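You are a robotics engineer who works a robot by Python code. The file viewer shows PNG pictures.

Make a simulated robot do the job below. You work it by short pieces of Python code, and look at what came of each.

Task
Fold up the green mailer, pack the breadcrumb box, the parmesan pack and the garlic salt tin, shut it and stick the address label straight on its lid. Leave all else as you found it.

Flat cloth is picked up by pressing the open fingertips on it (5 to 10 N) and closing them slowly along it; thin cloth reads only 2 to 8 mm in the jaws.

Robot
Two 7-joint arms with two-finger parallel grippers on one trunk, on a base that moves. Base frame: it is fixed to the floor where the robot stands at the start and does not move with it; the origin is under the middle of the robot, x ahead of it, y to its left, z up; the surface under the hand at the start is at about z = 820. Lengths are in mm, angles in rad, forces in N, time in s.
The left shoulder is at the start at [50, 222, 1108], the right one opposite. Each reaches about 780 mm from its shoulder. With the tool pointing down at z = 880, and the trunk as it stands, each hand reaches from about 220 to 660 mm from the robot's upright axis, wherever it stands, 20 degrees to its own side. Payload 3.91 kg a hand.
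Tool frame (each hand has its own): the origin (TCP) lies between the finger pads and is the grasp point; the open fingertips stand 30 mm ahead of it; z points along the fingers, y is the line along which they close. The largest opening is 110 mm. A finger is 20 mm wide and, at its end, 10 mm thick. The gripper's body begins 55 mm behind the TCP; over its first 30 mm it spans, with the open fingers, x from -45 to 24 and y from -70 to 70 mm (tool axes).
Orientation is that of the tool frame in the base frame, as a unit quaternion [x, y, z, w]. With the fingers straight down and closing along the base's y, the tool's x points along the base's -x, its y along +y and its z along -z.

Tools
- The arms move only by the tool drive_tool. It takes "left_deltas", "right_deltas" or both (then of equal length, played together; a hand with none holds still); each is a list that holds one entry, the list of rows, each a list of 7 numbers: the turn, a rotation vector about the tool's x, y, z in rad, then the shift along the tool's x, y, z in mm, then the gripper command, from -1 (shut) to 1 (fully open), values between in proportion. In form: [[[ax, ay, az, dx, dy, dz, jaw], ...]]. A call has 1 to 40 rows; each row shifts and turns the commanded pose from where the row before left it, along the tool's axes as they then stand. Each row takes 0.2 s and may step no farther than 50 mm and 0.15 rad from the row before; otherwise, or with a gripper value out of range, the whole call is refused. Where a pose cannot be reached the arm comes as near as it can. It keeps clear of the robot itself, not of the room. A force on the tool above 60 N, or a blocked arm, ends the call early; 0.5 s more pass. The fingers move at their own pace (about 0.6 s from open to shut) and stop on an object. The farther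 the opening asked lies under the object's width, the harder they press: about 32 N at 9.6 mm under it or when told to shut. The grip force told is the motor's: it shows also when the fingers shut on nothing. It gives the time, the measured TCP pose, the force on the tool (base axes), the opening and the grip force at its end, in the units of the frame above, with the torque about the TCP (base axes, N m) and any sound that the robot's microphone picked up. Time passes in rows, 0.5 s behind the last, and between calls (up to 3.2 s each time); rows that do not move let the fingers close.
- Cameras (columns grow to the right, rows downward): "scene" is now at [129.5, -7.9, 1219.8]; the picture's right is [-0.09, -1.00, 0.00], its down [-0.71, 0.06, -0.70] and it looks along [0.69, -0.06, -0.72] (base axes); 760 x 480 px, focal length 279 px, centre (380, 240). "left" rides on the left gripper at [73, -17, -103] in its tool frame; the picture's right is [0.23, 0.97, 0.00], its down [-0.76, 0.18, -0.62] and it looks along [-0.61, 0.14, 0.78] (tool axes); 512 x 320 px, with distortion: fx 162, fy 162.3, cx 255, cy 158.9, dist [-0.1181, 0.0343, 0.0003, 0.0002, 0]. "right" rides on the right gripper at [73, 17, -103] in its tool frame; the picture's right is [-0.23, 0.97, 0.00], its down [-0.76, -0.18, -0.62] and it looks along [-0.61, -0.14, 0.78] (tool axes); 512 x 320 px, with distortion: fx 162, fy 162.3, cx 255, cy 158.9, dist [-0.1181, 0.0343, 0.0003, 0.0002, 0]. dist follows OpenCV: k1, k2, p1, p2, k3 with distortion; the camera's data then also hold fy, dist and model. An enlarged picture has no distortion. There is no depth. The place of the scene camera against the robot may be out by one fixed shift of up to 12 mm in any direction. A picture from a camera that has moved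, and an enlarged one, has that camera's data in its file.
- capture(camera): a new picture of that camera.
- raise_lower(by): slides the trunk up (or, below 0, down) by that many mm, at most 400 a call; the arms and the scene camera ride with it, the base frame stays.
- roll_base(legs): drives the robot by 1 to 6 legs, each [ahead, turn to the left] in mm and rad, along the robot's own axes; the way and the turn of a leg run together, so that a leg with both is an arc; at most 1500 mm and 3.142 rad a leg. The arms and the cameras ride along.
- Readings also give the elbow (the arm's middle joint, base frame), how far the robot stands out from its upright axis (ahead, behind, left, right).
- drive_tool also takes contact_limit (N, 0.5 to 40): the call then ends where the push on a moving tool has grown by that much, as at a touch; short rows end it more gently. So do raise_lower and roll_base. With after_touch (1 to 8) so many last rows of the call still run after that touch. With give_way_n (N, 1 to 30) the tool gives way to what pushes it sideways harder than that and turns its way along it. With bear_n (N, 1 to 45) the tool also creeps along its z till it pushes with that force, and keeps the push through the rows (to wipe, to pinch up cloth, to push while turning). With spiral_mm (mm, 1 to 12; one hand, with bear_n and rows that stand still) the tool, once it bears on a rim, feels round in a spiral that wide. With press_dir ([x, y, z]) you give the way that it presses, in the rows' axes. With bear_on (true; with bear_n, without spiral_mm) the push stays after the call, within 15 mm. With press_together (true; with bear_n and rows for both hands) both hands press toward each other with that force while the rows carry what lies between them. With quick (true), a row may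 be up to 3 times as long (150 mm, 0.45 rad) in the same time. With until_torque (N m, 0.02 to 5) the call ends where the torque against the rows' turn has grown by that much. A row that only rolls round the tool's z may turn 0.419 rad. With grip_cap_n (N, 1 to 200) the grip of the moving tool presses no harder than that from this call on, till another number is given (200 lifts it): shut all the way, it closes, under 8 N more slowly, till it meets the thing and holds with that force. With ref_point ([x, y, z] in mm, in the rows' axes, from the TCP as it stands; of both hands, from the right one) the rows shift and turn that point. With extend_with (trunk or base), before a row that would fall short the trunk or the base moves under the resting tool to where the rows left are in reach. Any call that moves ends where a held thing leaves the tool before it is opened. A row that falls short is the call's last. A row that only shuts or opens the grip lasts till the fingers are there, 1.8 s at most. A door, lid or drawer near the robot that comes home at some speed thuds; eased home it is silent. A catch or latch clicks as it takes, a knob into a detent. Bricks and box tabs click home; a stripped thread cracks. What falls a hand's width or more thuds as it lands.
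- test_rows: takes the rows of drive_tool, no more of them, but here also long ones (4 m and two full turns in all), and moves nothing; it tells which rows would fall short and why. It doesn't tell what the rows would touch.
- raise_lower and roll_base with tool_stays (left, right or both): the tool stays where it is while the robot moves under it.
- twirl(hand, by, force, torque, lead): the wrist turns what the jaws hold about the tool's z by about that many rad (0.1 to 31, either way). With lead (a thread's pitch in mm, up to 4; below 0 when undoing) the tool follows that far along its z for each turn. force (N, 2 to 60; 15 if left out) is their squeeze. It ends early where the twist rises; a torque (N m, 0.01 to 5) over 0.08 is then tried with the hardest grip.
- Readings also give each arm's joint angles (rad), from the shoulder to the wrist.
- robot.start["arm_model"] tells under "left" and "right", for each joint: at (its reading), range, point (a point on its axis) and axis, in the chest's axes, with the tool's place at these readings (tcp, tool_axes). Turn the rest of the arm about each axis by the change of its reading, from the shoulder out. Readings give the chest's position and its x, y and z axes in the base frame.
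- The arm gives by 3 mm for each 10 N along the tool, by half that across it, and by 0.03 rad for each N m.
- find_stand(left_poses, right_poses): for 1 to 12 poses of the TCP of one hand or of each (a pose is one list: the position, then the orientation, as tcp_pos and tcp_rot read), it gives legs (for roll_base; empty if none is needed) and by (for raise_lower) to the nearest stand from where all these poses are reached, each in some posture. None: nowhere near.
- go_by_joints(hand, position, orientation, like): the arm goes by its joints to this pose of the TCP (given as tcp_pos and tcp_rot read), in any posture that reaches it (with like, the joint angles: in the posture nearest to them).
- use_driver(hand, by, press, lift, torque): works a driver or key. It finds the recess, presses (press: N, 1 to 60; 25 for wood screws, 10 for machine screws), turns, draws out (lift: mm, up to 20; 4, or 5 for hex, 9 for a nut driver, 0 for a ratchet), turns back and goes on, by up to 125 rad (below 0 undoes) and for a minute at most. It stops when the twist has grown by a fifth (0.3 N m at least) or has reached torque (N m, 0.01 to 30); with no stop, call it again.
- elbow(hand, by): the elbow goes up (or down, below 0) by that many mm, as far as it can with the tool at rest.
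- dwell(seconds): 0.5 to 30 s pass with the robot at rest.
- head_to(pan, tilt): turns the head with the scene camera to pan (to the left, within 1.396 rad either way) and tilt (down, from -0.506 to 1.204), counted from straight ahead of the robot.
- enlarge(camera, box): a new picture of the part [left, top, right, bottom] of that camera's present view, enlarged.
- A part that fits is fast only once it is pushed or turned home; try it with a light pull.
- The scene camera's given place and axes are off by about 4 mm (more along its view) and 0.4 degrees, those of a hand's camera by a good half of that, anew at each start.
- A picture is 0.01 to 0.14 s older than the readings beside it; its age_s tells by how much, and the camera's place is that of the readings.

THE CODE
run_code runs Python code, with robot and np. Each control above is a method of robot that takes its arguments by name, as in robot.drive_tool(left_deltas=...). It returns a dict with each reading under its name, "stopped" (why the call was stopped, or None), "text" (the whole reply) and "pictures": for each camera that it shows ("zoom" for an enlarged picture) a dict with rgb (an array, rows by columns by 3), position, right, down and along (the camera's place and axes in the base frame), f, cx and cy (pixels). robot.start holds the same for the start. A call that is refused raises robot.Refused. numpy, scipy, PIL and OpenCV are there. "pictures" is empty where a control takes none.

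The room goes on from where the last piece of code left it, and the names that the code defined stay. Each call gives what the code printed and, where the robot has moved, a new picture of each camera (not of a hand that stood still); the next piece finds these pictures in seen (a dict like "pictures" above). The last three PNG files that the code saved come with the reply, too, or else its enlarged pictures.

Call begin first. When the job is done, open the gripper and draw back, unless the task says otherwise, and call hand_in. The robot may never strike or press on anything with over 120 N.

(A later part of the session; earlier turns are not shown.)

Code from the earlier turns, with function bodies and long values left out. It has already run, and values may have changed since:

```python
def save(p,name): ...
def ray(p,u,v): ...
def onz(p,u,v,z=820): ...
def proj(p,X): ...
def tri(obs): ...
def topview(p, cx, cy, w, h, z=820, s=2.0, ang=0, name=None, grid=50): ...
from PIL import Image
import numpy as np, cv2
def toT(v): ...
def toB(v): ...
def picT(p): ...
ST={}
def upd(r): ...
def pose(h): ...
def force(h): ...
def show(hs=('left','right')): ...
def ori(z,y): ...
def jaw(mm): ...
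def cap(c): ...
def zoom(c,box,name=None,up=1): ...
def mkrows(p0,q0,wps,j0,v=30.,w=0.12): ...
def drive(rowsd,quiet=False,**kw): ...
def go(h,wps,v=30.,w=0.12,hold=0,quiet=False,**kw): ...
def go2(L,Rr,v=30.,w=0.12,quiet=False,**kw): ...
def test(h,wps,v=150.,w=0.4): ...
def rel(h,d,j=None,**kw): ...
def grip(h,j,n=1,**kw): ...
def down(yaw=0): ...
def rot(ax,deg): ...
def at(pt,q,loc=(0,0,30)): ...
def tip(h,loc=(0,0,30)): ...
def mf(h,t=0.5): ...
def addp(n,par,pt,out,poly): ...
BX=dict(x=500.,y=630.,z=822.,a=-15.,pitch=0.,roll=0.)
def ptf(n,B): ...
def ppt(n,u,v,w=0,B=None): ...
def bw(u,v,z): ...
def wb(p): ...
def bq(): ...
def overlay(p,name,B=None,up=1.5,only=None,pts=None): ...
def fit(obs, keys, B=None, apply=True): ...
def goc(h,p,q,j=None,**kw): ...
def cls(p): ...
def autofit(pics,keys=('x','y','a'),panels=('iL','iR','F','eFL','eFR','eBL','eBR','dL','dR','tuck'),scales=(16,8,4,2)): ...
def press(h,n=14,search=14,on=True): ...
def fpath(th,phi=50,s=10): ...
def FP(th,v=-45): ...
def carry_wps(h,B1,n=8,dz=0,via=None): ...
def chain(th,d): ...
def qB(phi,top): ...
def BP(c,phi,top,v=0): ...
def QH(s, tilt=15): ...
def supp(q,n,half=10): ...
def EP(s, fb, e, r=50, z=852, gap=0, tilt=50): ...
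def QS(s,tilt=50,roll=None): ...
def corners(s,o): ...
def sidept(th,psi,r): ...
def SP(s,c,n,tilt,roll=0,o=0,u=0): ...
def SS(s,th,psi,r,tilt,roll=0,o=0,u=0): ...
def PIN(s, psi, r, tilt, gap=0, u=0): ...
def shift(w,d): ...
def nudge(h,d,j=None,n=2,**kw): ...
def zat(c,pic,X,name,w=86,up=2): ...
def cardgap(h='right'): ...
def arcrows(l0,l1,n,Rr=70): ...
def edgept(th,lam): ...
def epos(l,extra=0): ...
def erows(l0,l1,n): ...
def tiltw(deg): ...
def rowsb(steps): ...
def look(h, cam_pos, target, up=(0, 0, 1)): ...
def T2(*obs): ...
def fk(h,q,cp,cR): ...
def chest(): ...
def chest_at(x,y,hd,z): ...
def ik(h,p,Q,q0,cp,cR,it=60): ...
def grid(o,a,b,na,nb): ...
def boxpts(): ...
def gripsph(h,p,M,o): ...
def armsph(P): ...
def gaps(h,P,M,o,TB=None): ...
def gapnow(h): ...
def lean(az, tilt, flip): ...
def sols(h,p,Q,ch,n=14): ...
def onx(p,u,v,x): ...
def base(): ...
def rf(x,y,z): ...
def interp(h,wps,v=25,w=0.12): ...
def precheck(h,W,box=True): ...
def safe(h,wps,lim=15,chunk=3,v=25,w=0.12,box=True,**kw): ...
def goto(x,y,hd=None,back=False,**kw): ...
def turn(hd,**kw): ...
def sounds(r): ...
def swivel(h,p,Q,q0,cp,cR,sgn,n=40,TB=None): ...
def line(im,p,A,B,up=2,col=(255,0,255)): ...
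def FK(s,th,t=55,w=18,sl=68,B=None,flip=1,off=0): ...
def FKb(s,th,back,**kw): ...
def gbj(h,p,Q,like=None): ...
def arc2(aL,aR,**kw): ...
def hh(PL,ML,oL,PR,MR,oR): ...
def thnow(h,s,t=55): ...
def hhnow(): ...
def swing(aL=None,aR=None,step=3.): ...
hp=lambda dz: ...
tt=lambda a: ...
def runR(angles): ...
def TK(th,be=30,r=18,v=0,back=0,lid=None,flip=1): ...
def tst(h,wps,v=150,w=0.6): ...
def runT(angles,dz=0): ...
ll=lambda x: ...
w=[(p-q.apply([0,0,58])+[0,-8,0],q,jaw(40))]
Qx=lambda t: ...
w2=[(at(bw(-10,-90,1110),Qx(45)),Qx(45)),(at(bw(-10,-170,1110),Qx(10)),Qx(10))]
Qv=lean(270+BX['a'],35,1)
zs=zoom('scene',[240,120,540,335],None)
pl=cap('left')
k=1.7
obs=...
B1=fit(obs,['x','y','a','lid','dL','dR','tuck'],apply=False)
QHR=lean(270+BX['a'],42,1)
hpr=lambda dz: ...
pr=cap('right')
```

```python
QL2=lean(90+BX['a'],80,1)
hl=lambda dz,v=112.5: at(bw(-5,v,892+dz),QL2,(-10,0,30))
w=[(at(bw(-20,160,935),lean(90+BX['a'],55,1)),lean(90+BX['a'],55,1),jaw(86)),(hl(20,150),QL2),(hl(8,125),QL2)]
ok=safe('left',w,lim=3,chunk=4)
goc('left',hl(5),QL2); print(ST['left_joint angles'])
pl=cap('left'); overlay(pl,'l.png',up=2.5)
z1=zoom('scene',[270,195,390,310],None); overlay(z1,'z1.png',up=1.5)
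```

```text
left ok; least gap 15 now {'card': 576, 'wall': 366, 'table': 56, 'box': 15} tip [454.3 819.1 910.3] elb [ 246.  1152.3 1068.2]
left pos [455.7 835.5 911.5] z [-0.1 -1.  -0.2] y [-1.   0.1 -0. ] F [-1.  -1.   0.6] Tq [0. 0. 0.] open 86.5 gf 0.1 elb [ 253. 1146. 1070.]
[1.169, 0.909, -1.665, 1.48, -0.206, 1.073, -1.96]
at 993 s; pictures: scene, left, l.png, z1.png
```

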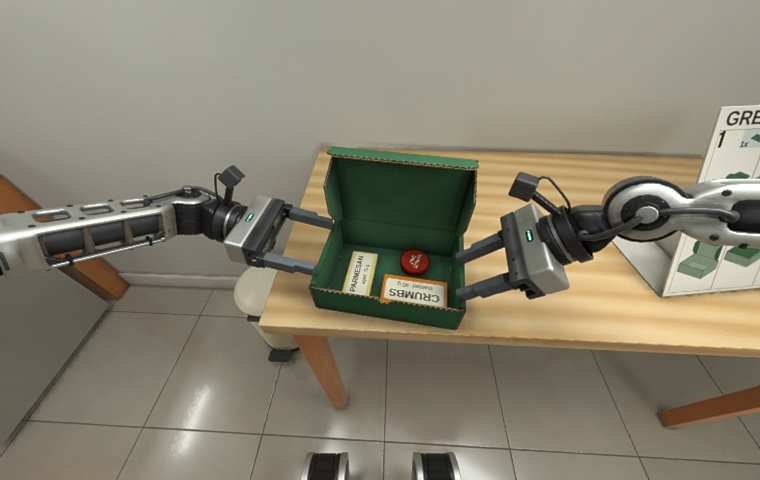

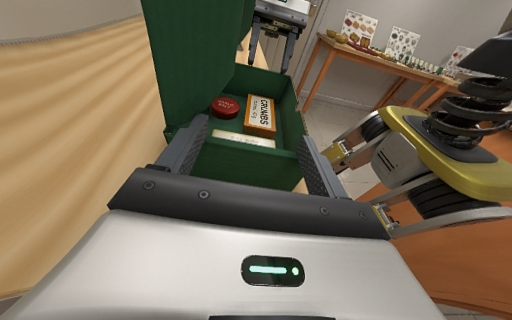

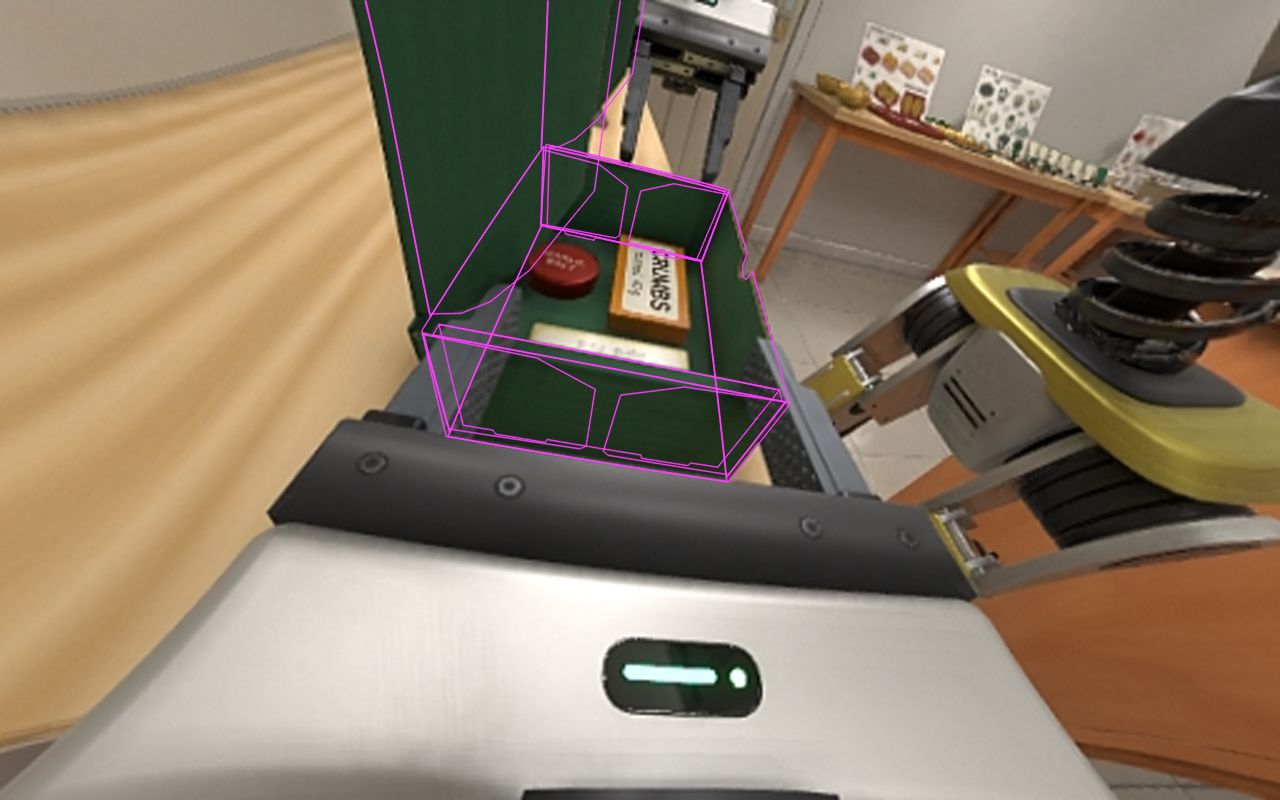

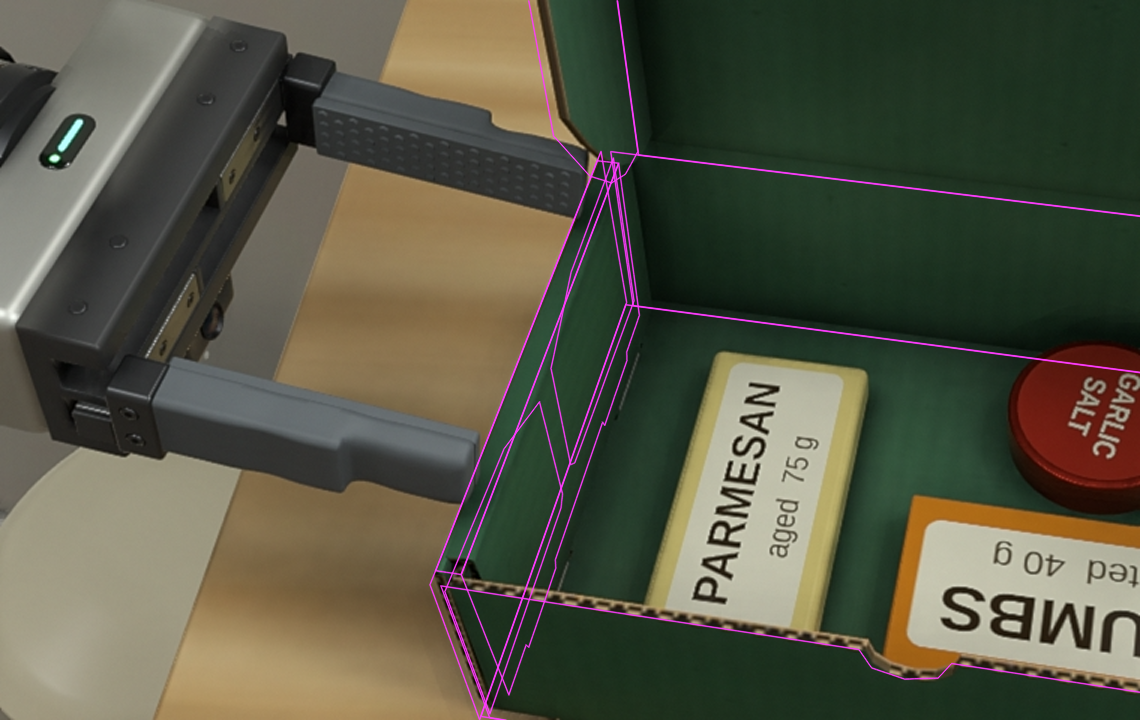

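```python
nudge('left',[0,-3.5,0])
print(wb(tip('left',(-10,0,30))).round(1))
okp=press('left',n=14,search=12)
print(wb(tip('left',(-10,0,30))).round(1),wb(tip('left',(10,0,30))).round(1))
z1=zoom('scene',[280,200,370,295],'z1.png',up=1.5)
zl=zoom('left',[150,90,350,200],'l.png',up=2.5)
```

```text
[ -5.7 110.2 896.9]
touch at tip [451.7 804.6 902.4]
left pos [456.8 834.4 905.8] z [-0.1 -1.  -0.2] y [-1.   0.1 -0. ] F [ 1.3  1.  12.7] Tq [-0.3  0.1 -0.1] open 86.5 gf 0.0 elb [ 254. 1143. 1062.]
[ -3.8 111.9 891. ] [ -3.8 108.6 910.8]
at 997 s; pictures: scene, left, z1.png, l.png
```

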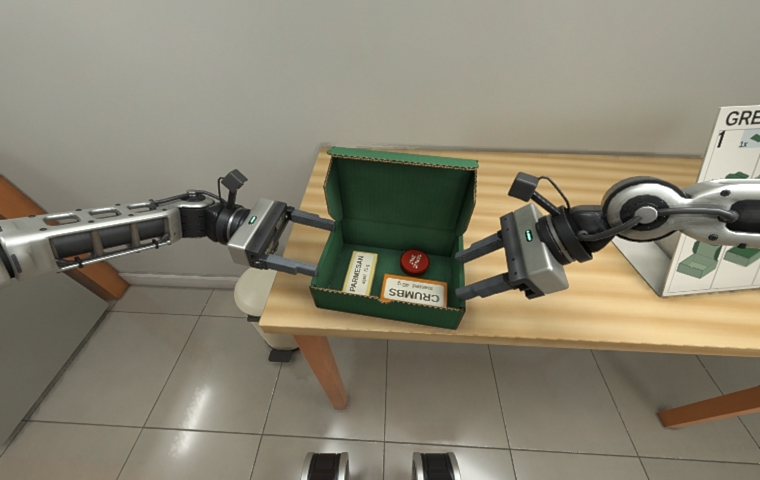

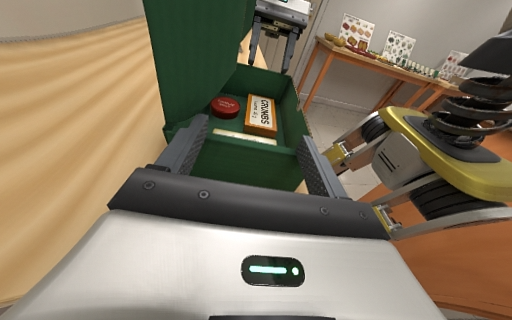

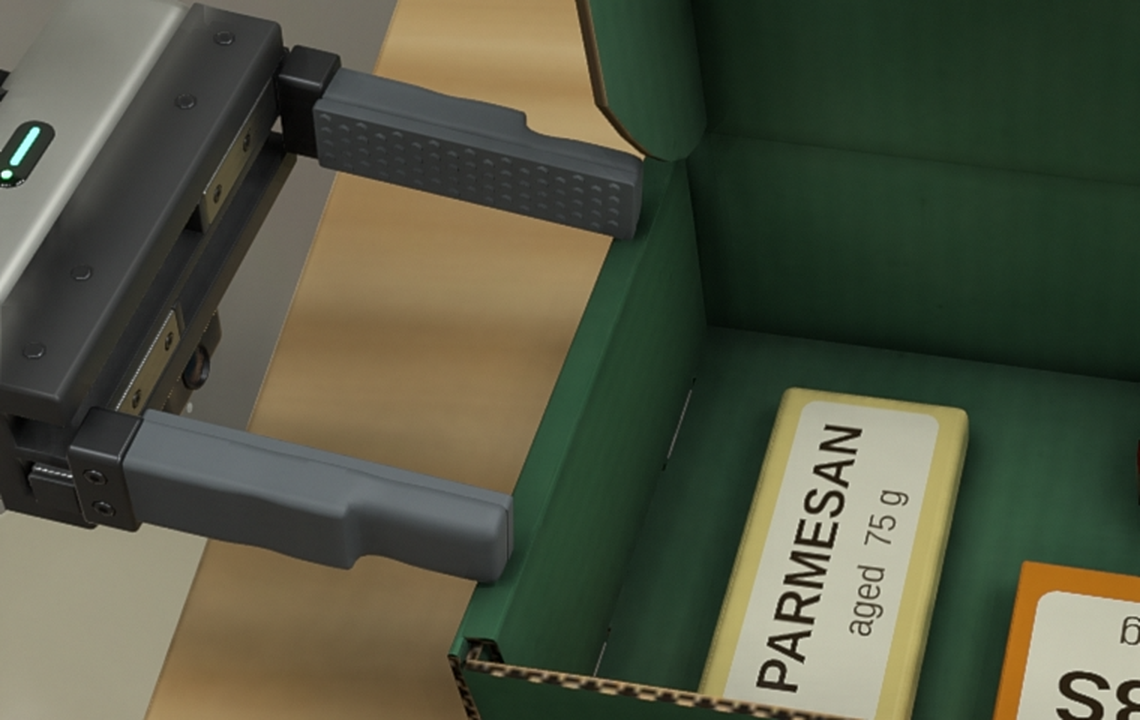

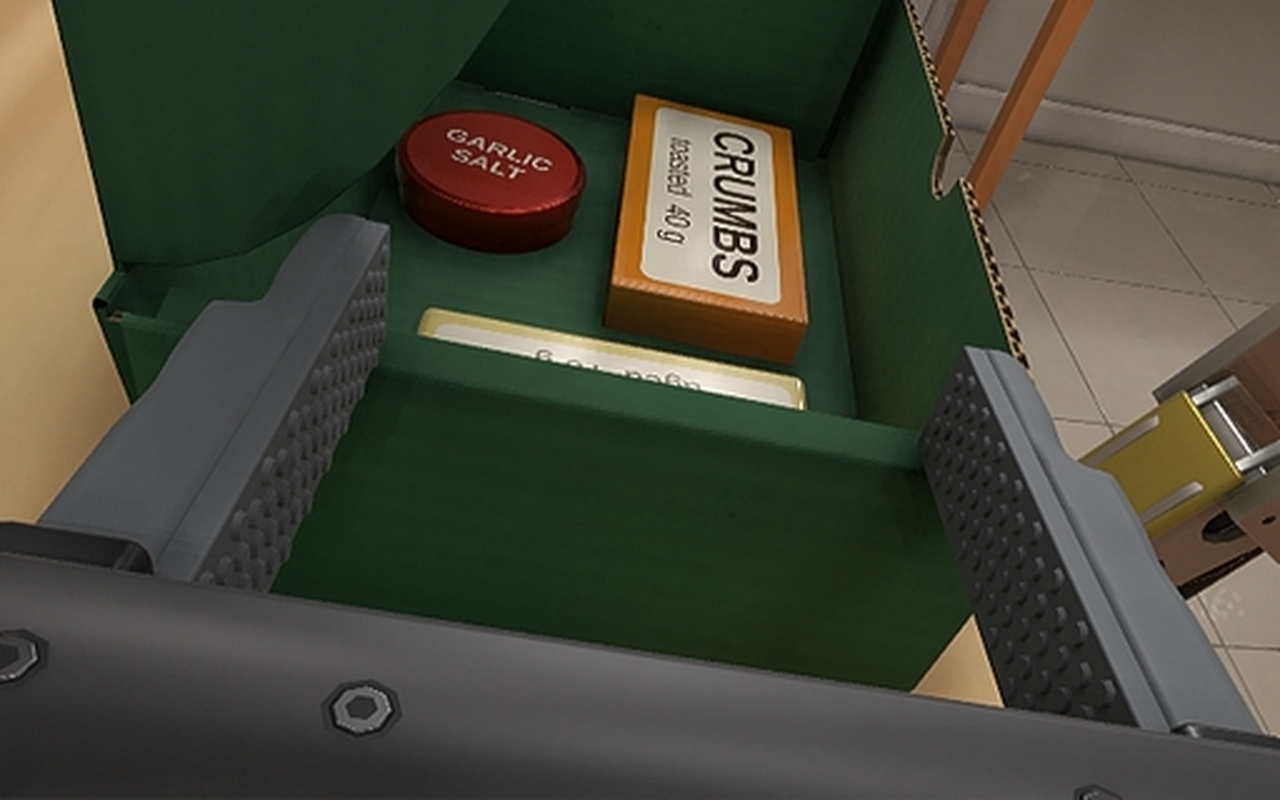

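```python
src='''
LIDL=146.
def hinge():
    h=wb(ppt('lid',142.5,0)); return np.array([h[0],h[2]])
def geo(phi,th,r1,r2):
    f=np.radians(phi); g=np.radians(phi-th)
    d2=np.array([-np.cos(f),np.sin(f)]); n2=np.array([np.sin(f),np.cos(f)]); d1=np.array([-np.cos(g),np.sin(g)]); n1=np.array([np.sin(g),np.cos(g)])
    C=hinge()+LIDL*d2
    return C,C+r1*d1+1.5*n1,C-r2*d2+1.5*n2,C+62*d1
def Qlam(l): return bq()*rot('y',-l)*down(-90)
def CL1(phi,D,lam=0,r2=22,off=0,v=0):
    C,P1,P2,Tp=geo(phi,90,30,r2); f=np.radians(phi); P2=P2+off*np.array([np.sin(f),np.cos(f)]); Q=Qlam(lam)
    return at(bw(P2[0],v,P2[1]),Q,(0,D/2,30)),Q
def CL2(phi,th,D=52,r1=38,v=0):
    rr=np.arange(5,70,0.1); r2=rr[np.argmin([abs(np.linalg.norm(np.subtract(*geo(phi,th,r1,r)[1:3]))-D) for r in rr])]
    C,P1,P2,Tp=geo(phi,th,r1,r2); lam=np.degrees(np.arctan2(*(P2-P1)[::-1])); Q=Qlam(lam)
    return at(bw(P2[0],v,P2[1]),Q,(0,D/2,30)),Q
def setlid(phi,th=None):
    BX['lid']=180-BX['B']-phi
    if th is not None: BX['tuck']=th
'''
exec(src); open('/workdir/lib8.py','a').write(src)
print(hinge(),Qlam(0).as_matrix().round(2))
for phi,th in((40,70),(36,90),(31,106),(25,106),(19,106)):
    print(phi,th,[x.round(1) for x in geo(phi,th,38,22)],wb(CL2(phi,th)[0]).round(1),np.degrees((CL2(phi,th)[1].inv()*Qlam(0)).magnitude()).round(1))
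wA=[(hpr(30),QHR),(at(bw(-24,-170,980),QHR),QHR,jaw(82)),(at(bw(20,-175,1085),lean(270+BX['a'],10,1)),lean(270+BX['a'],10,1)),(CL1(91,82,off=7)[0]+[0,0,75],Qlam(0)),CL1(91,82,off=7)]
wB=[CL1(p,82) for p in range(85,39,-10)]+[CL2(40,70),CL2(36,90),CL2(31,106),CL2(19,106),CL1(10,52,0,r2=40),CL1(0,52,-8,r2=40)]
print(precheck('right',interp('right',wA[1:])))
print(tst('right',wA+wB,v=50,w=0.2))
```

```text
[ 76.9 889.5] [[ 0.1  1.   0. ]
 [ 1.  -0.1  0. ]
 [ 0.   0.  -1. ]]
40 70 [array([-35. , 983.3]), array([-68.6, 965.6]), array([-17.2, 970.3]), array([-88.7, 952.3])] [-45.3  -0.  997.7] 4.9
36 90 [array([-41.2, 975.3]), array([-64.8, 945.4]), array([-22.6, 963.6]), array([-77.7, 925.1])] [-46.5  -0.  980.6] 13.4
31 106 [array([-48.3, 964.7]), array([-59.6, 928.3]), array([-28.6, 954.6]), array([-64.3, 904.8])] [-43.2  -0.  964.5] 16.6
25 106 [array([-55.4, 951.2]), array([-62.9, 913.9]), array([-34.9, 943.2]), array([-65.1, 889.9])] [-50.4  -0.  951.6] 22.6
19 106 [array([-61.2, 937. ]), array([-64.7, 899.1]), array([-39.9, 931.2]), array([-64.4, 875.1])] [-56.2   0.  937.9] 28.6
{'card': 195, 'wall': 345, 'box': 1, 'table': 126}
(26, 'every row is in reach')
at 997 s; pictures: scene
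```

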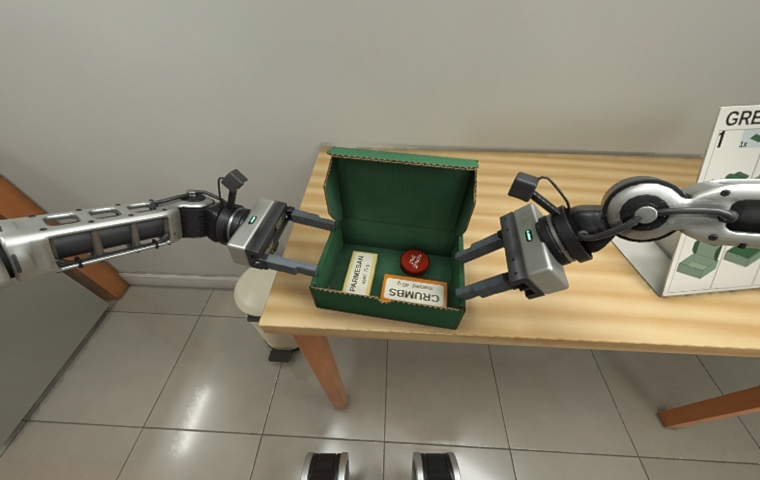

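```python
go('right',[wA[0]],v=10,quiet=True,grip_cap_n=200)
ok=safe('right',wA[1:4],lim=5,chunk=4)
pr=cap('right'); overlay(pr,'r.png',up=2.5)
if ok:
    r=go('right',[wA[4]],v=8,contact_limit=3)
show(); print(ST['right_joint angles'])
```

```text
right ok; least gap 35 now {'card': 311, 'wall': 345, 'table': 346, 'box': 35} tip [ 489.5  690.4 1088.4] elb [ 353.4  435.8 1308.2]
right pos [ 490.4  688.6 1043.9] z [ 0. -0. -1.] y [ 1.  -0.1  0. ] F [-0.2 -0.1  0. ] Tq [-0. -0.  0.] open 81.5 gf 0.1 elb [ 365.  433. 1279.]
left pos [457.  832.7 905.7] z [-0.1 -1.  -0.2] y [-1.   0.1 -0. ] F [-0.2  2.1 14.7] Tq [-0.3  0.2 -0. ] open 86.5 gf 0.1 elb [ 252. 1144. 1063.]
right pos [ 490.4  688.6 1043.9] z [ 0. -0. -1.] y [ 1.  -0.1  0. ] F [-0.2 -0.1  0. ] Tq [-0. -0.  0.] open 81.5 gf 0.1 elb [ 365.  433. 1279.]
[2.065, 0.236, -1.957, 1.503, -1.066, 1.374, -0.279]
at 1008 s; pictures: scene, right, r.png
```

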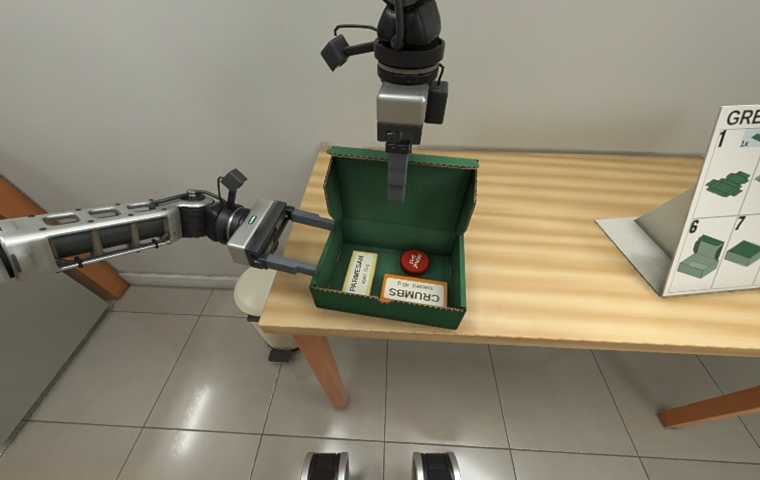

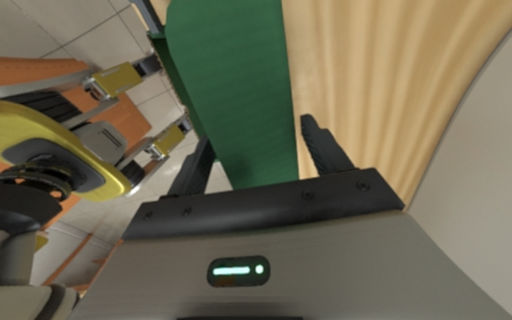

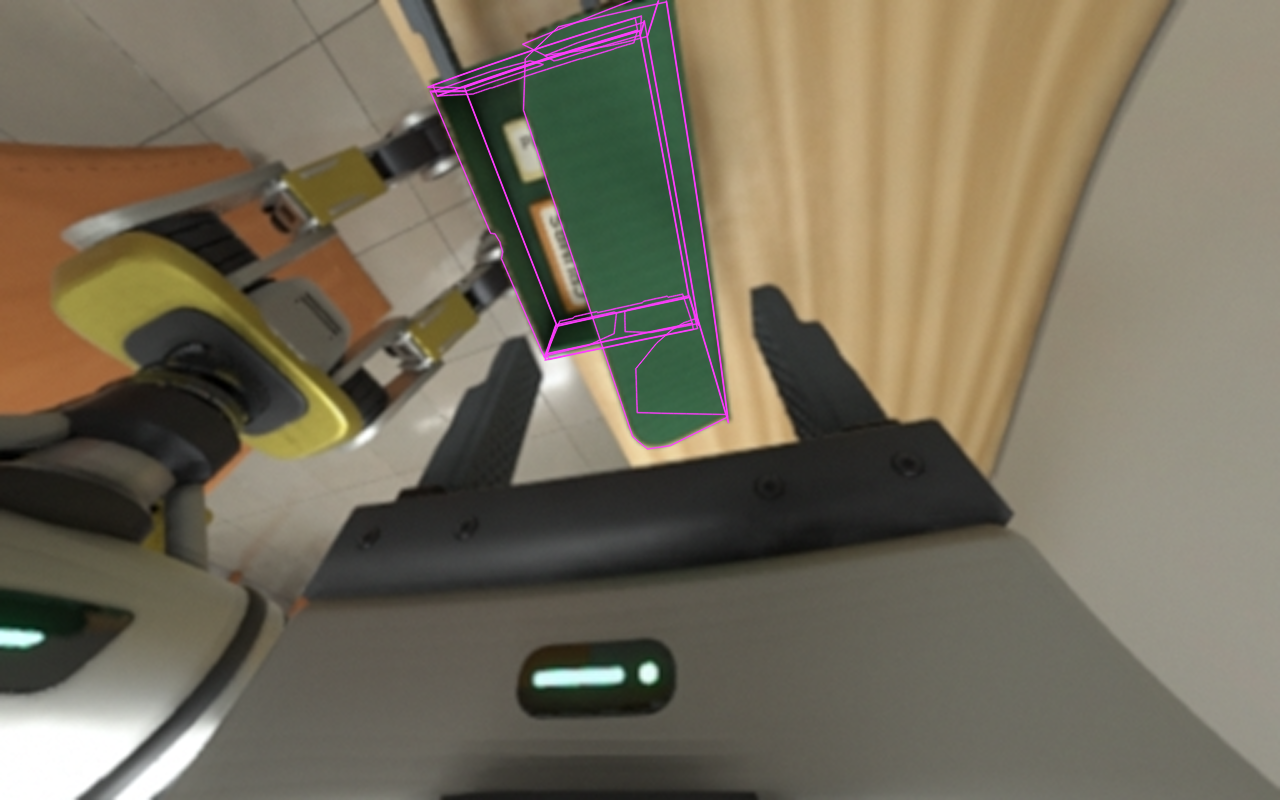

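```python
r=go('right',[CL1(p,82)+(None,1) for p in np.arange(90,61,-2.)],contact_limit=6)
setlid(62); show('left')
zs=zoom('scene',[270,150,510,335],None); overlay(zs,'s.png',up=1.7); Image.fromarray(zs['rgb']).resize((1292,816),Image.LANCZOS).save('s0.png')
pl=cap('left'); overlay(pl,'l.png',up=2.5)
```

```text
right pos [ 423.8  698.5 1029.4] z [-0. -0. -1.] y [ 1.  -0.1 -0. ] F [ 1.7 -1.4  0.1] Tq [-0.  -0.1 -0. ] open 82.3 gf 0.8 elb [ 359.  425. 1290.]
left pos [457.2 832.7 905.7] z [-0.1 -1.  -0.2] y [-1.   0.1 -0. ] F [-0.1  2.2 14.8] Tq [-0.4  0.2 -0. ] open 86.5 gf 0.0 elb [ 252. 1144. 1063.]
at 1012 s; pictures: scene, right, s.png, s0.png, l.png
```

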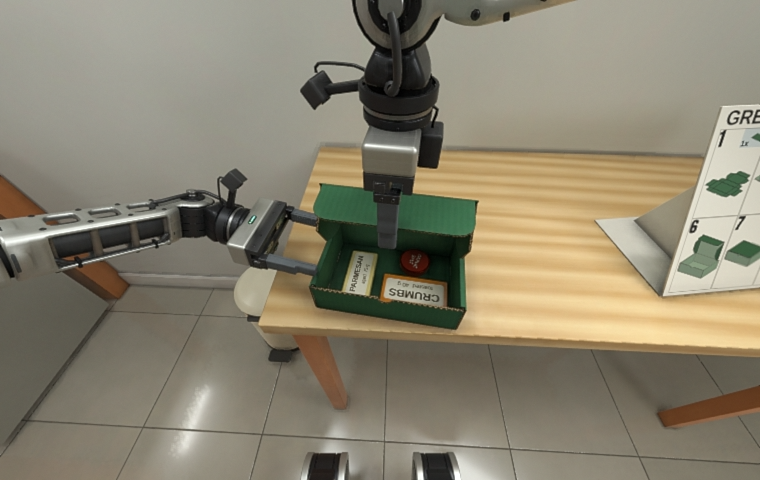

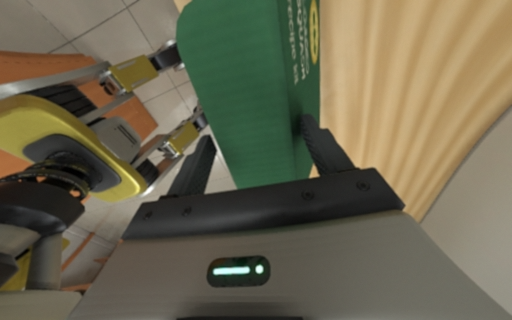

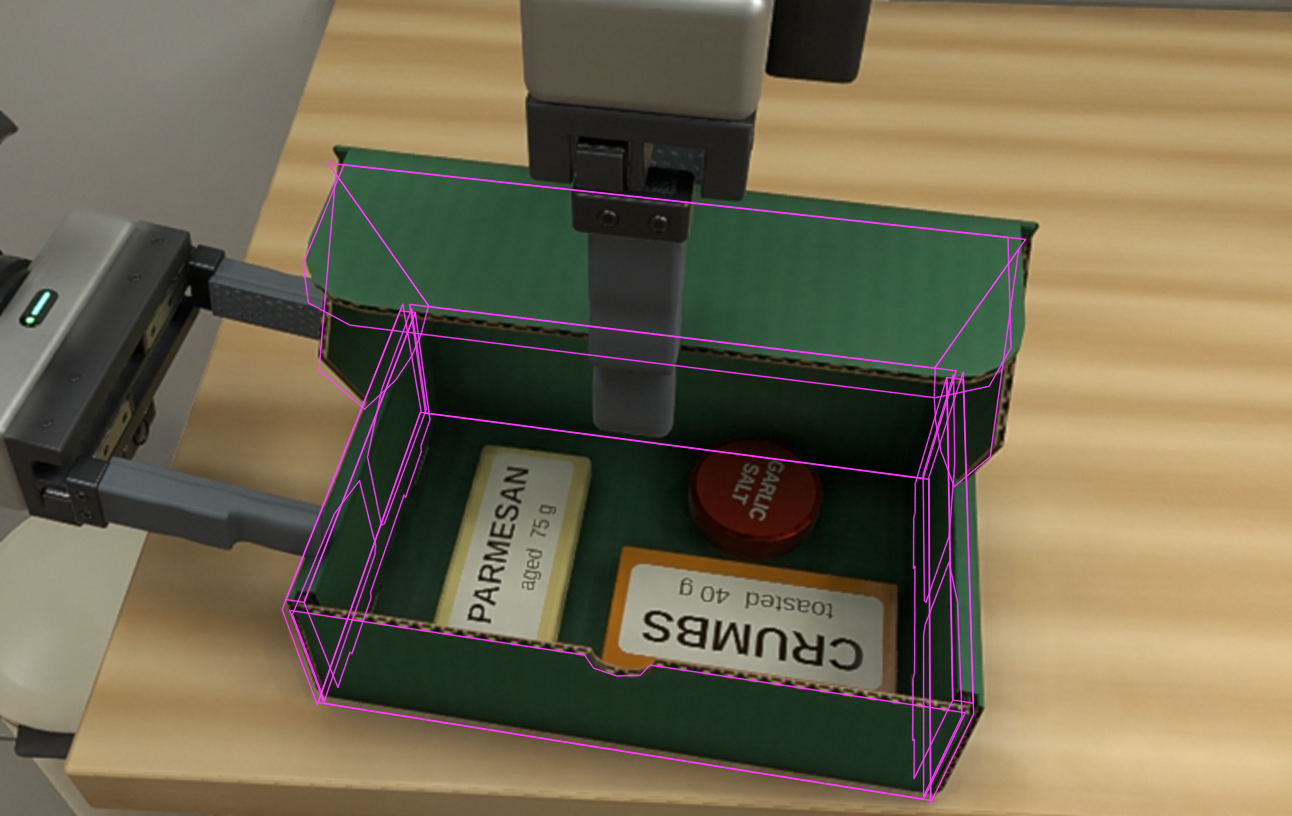

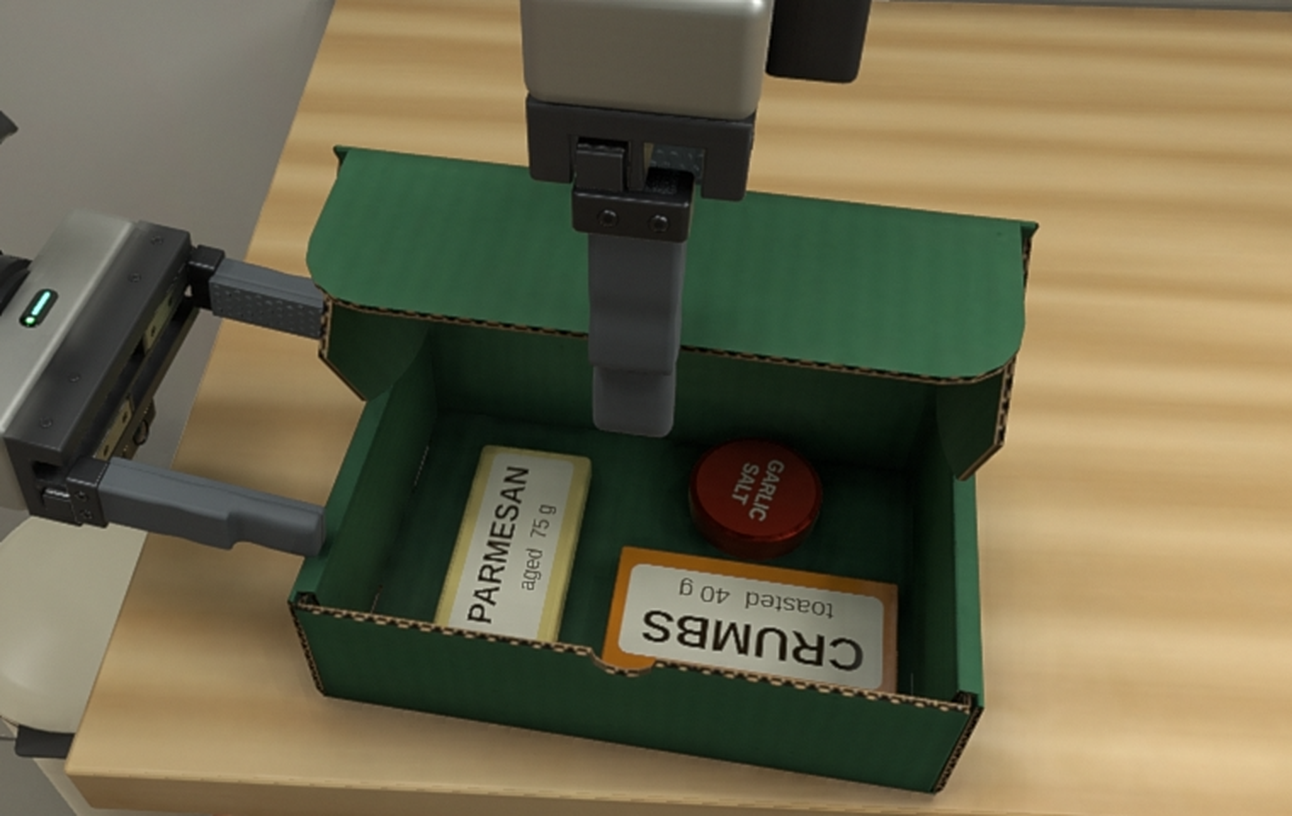

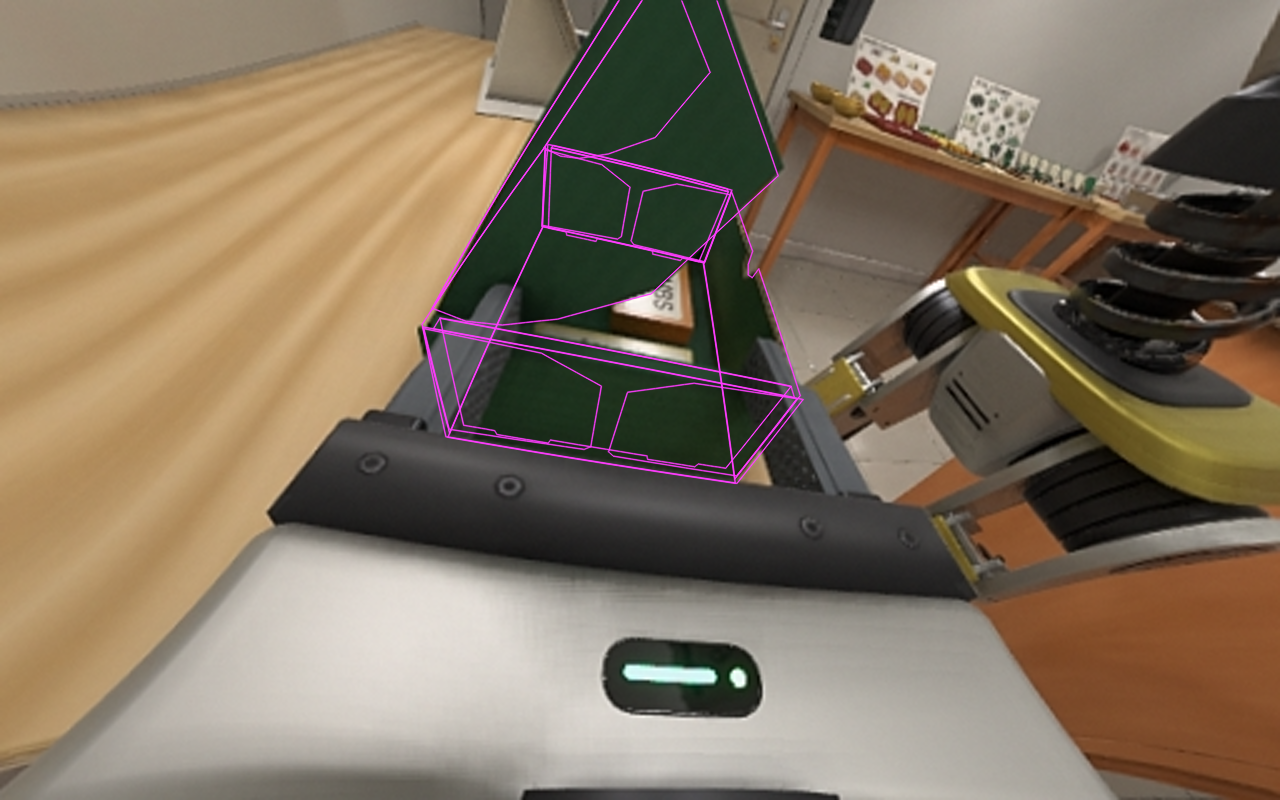

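```python
r=go('right',[CL1(p,82)+(None,1) for p in np.arange(60,40,-1.9)],contact_limit=5)
setlid(41); show('left'); print(mf('right'))
zs=zoom('scene',[270,170,510,335],None); overlay(zs,'s.png',up=1.7); Image.fromarray(zs['rgb']).resize((1292,816),Image.LANCZOS).save('s0.png')
zl=zoom('left',[150,0,390,180],None); overlay(zl,'l.png',up=2.5)
```

```text
right pos [ 387.4  701.6 1002.4] z [ 0.  0. -1.] y [ 1.  -0.1  0. ] F [ 2.  -0.9  1.8] Tq [-0.  -0.1 -0. ] open 82.0 gf 1.1 elb [ 356.  435. 1295.]
left pos [457.1 832.6 905.7] z [-0.1 -1.  -0.2] y [-1.   0.1 -0. ] F [-0.3  2.9 14.2] Tq [-0.3  0.2 -0. ] open 86.5 gf 0.0 elb [ 253. 1146. 1063.]
[ 2.7 -1.3  1.2]
at 1015 s; pictures: scene, right, s.png, s0.png, l.png
```

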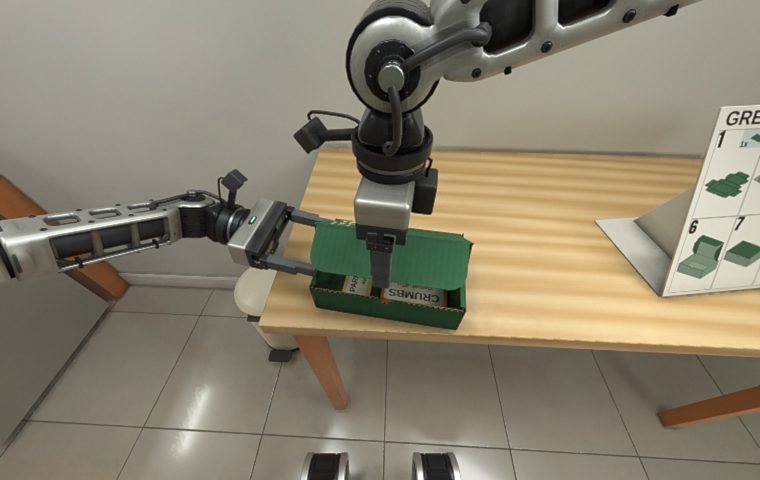

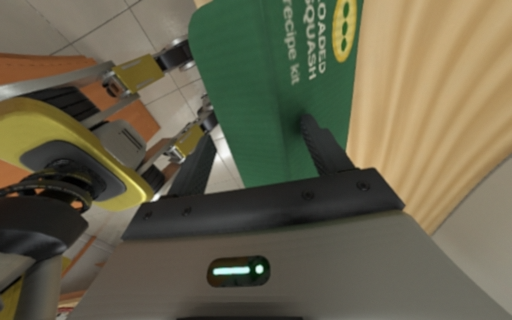

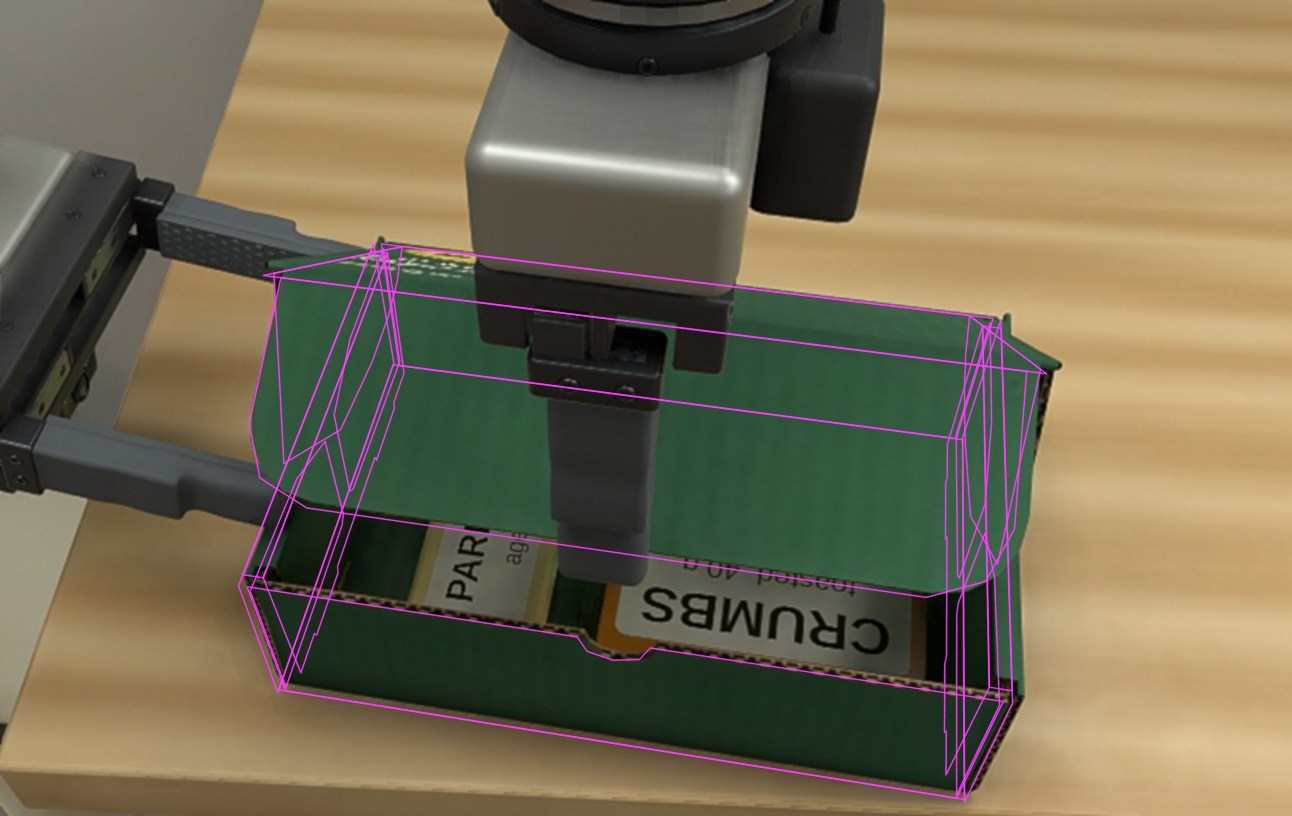

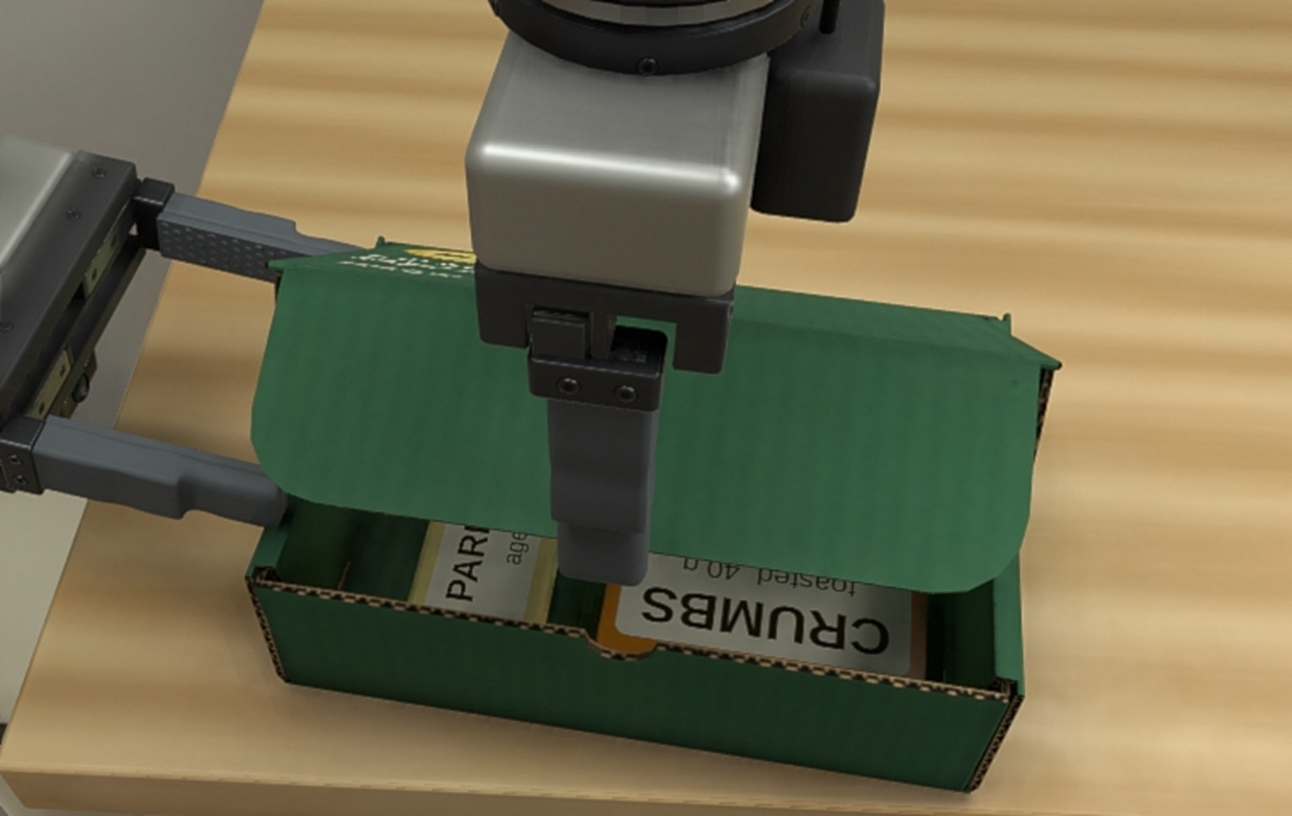

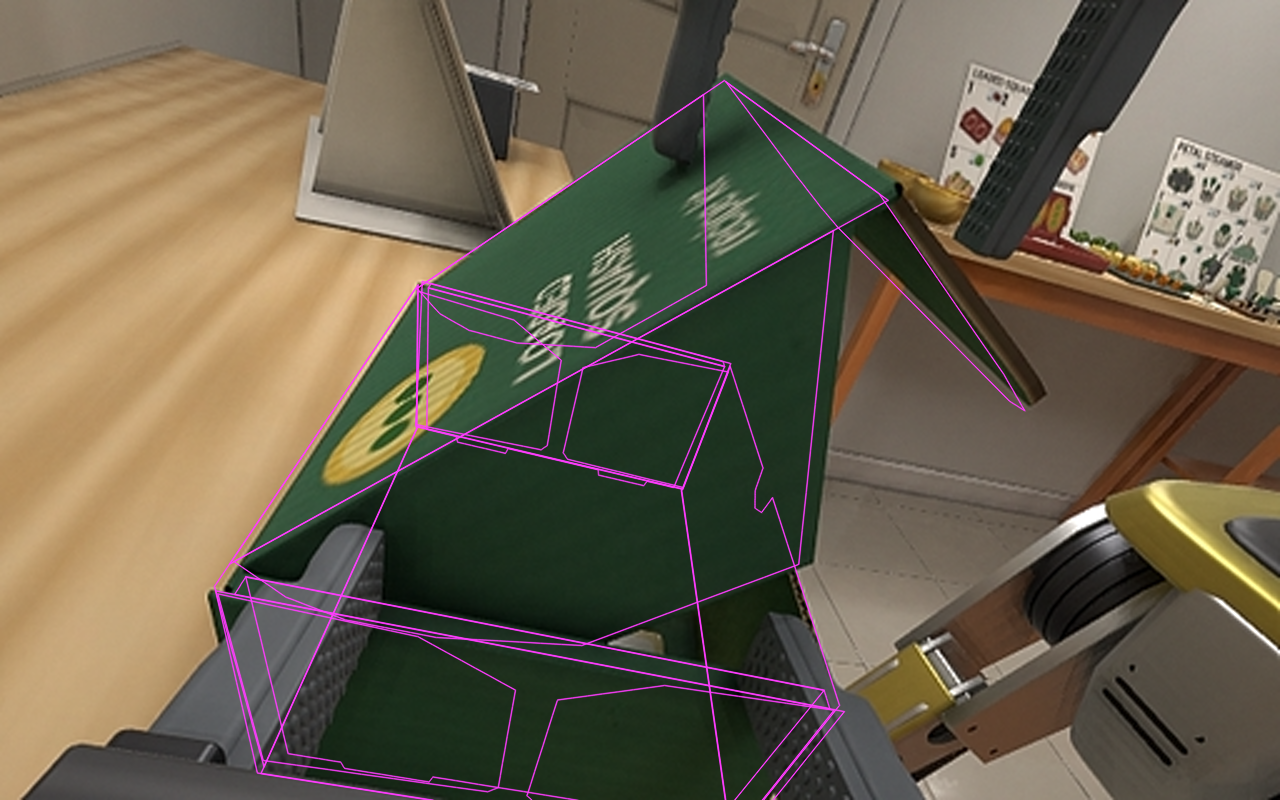

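```python
def onv(p,u,v,V):
    d=p['along']+p['right']*(u-p['cx'])/p['f']+p['down']*(v-p['cy'])/p['f']
    o=wb(p['position']); d=bq().inv().apply(d); t=(V-o[1])/d[1]; X=o+t*d; return X[[0,2]].round(1)
k=2.5
print('crease',onv(zl,896/k,190/k,104),'tip',onv(zl,1038/k,401/k,82),'hinge',onv(zl,232/k,566/k,105),'back finger',onv(zl,690/k,160/k,10),'front finger inner edge',onv(zl,972/k,252/k,10))
print(geo(41,68,38,22)); print(wb(tip('right',(0,41,30))),wb(tip('right',(0,-41,30))))
print('rim',onv(zl,797/k,575/k,60),onv(zl,803/k,610/k,75))
```

```text
crease [-33.2 985.5] tip [-91.4 958.6] hinge [ 76.2 888.7] back finger [-13.9 971.9] front finger inner edge [-96.5 971. ]
(array([-33.3, 985.2]), array([-67.9, 969.3]), array([-15.7, 971.9]), array([-88.6, 957.1]))
[-16.2  -0.1 972.4] [-98.2   0.2 972.2]
rim [-74.4 891. ] [-74.1 889.2]
at 1015 s; pictures: none, as the robot has not moved
```

```python
for D in(72,62):
    go('right',[CL1(40.5,D,0)+(None,1),CL1(40.5,D,0)+(jaw(D),2)],quiet=True)
go('right',[CL2(40.5,67)+(None,1),CL2(40.5,67)+(jaw(52),3)])
setlid(40.5,67)
zl=zoom('left',[150,0,390,180],None); overlay(zl,'l.png',up=2.5,only=('lid','tuck','F'))
```

```text
right pos [ 398.6  699.6 1000.5] z [ 0.1 -0.  -1. ] y [ 1.  -0.1  0.1] F [-0.2 -0.1  0.8] Tq [-0.  0.  0.] open 52.0 gf 0.6 elb [ 357.  432. 1294.]
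at 1018 s; pictures: scene, right, l.png
```

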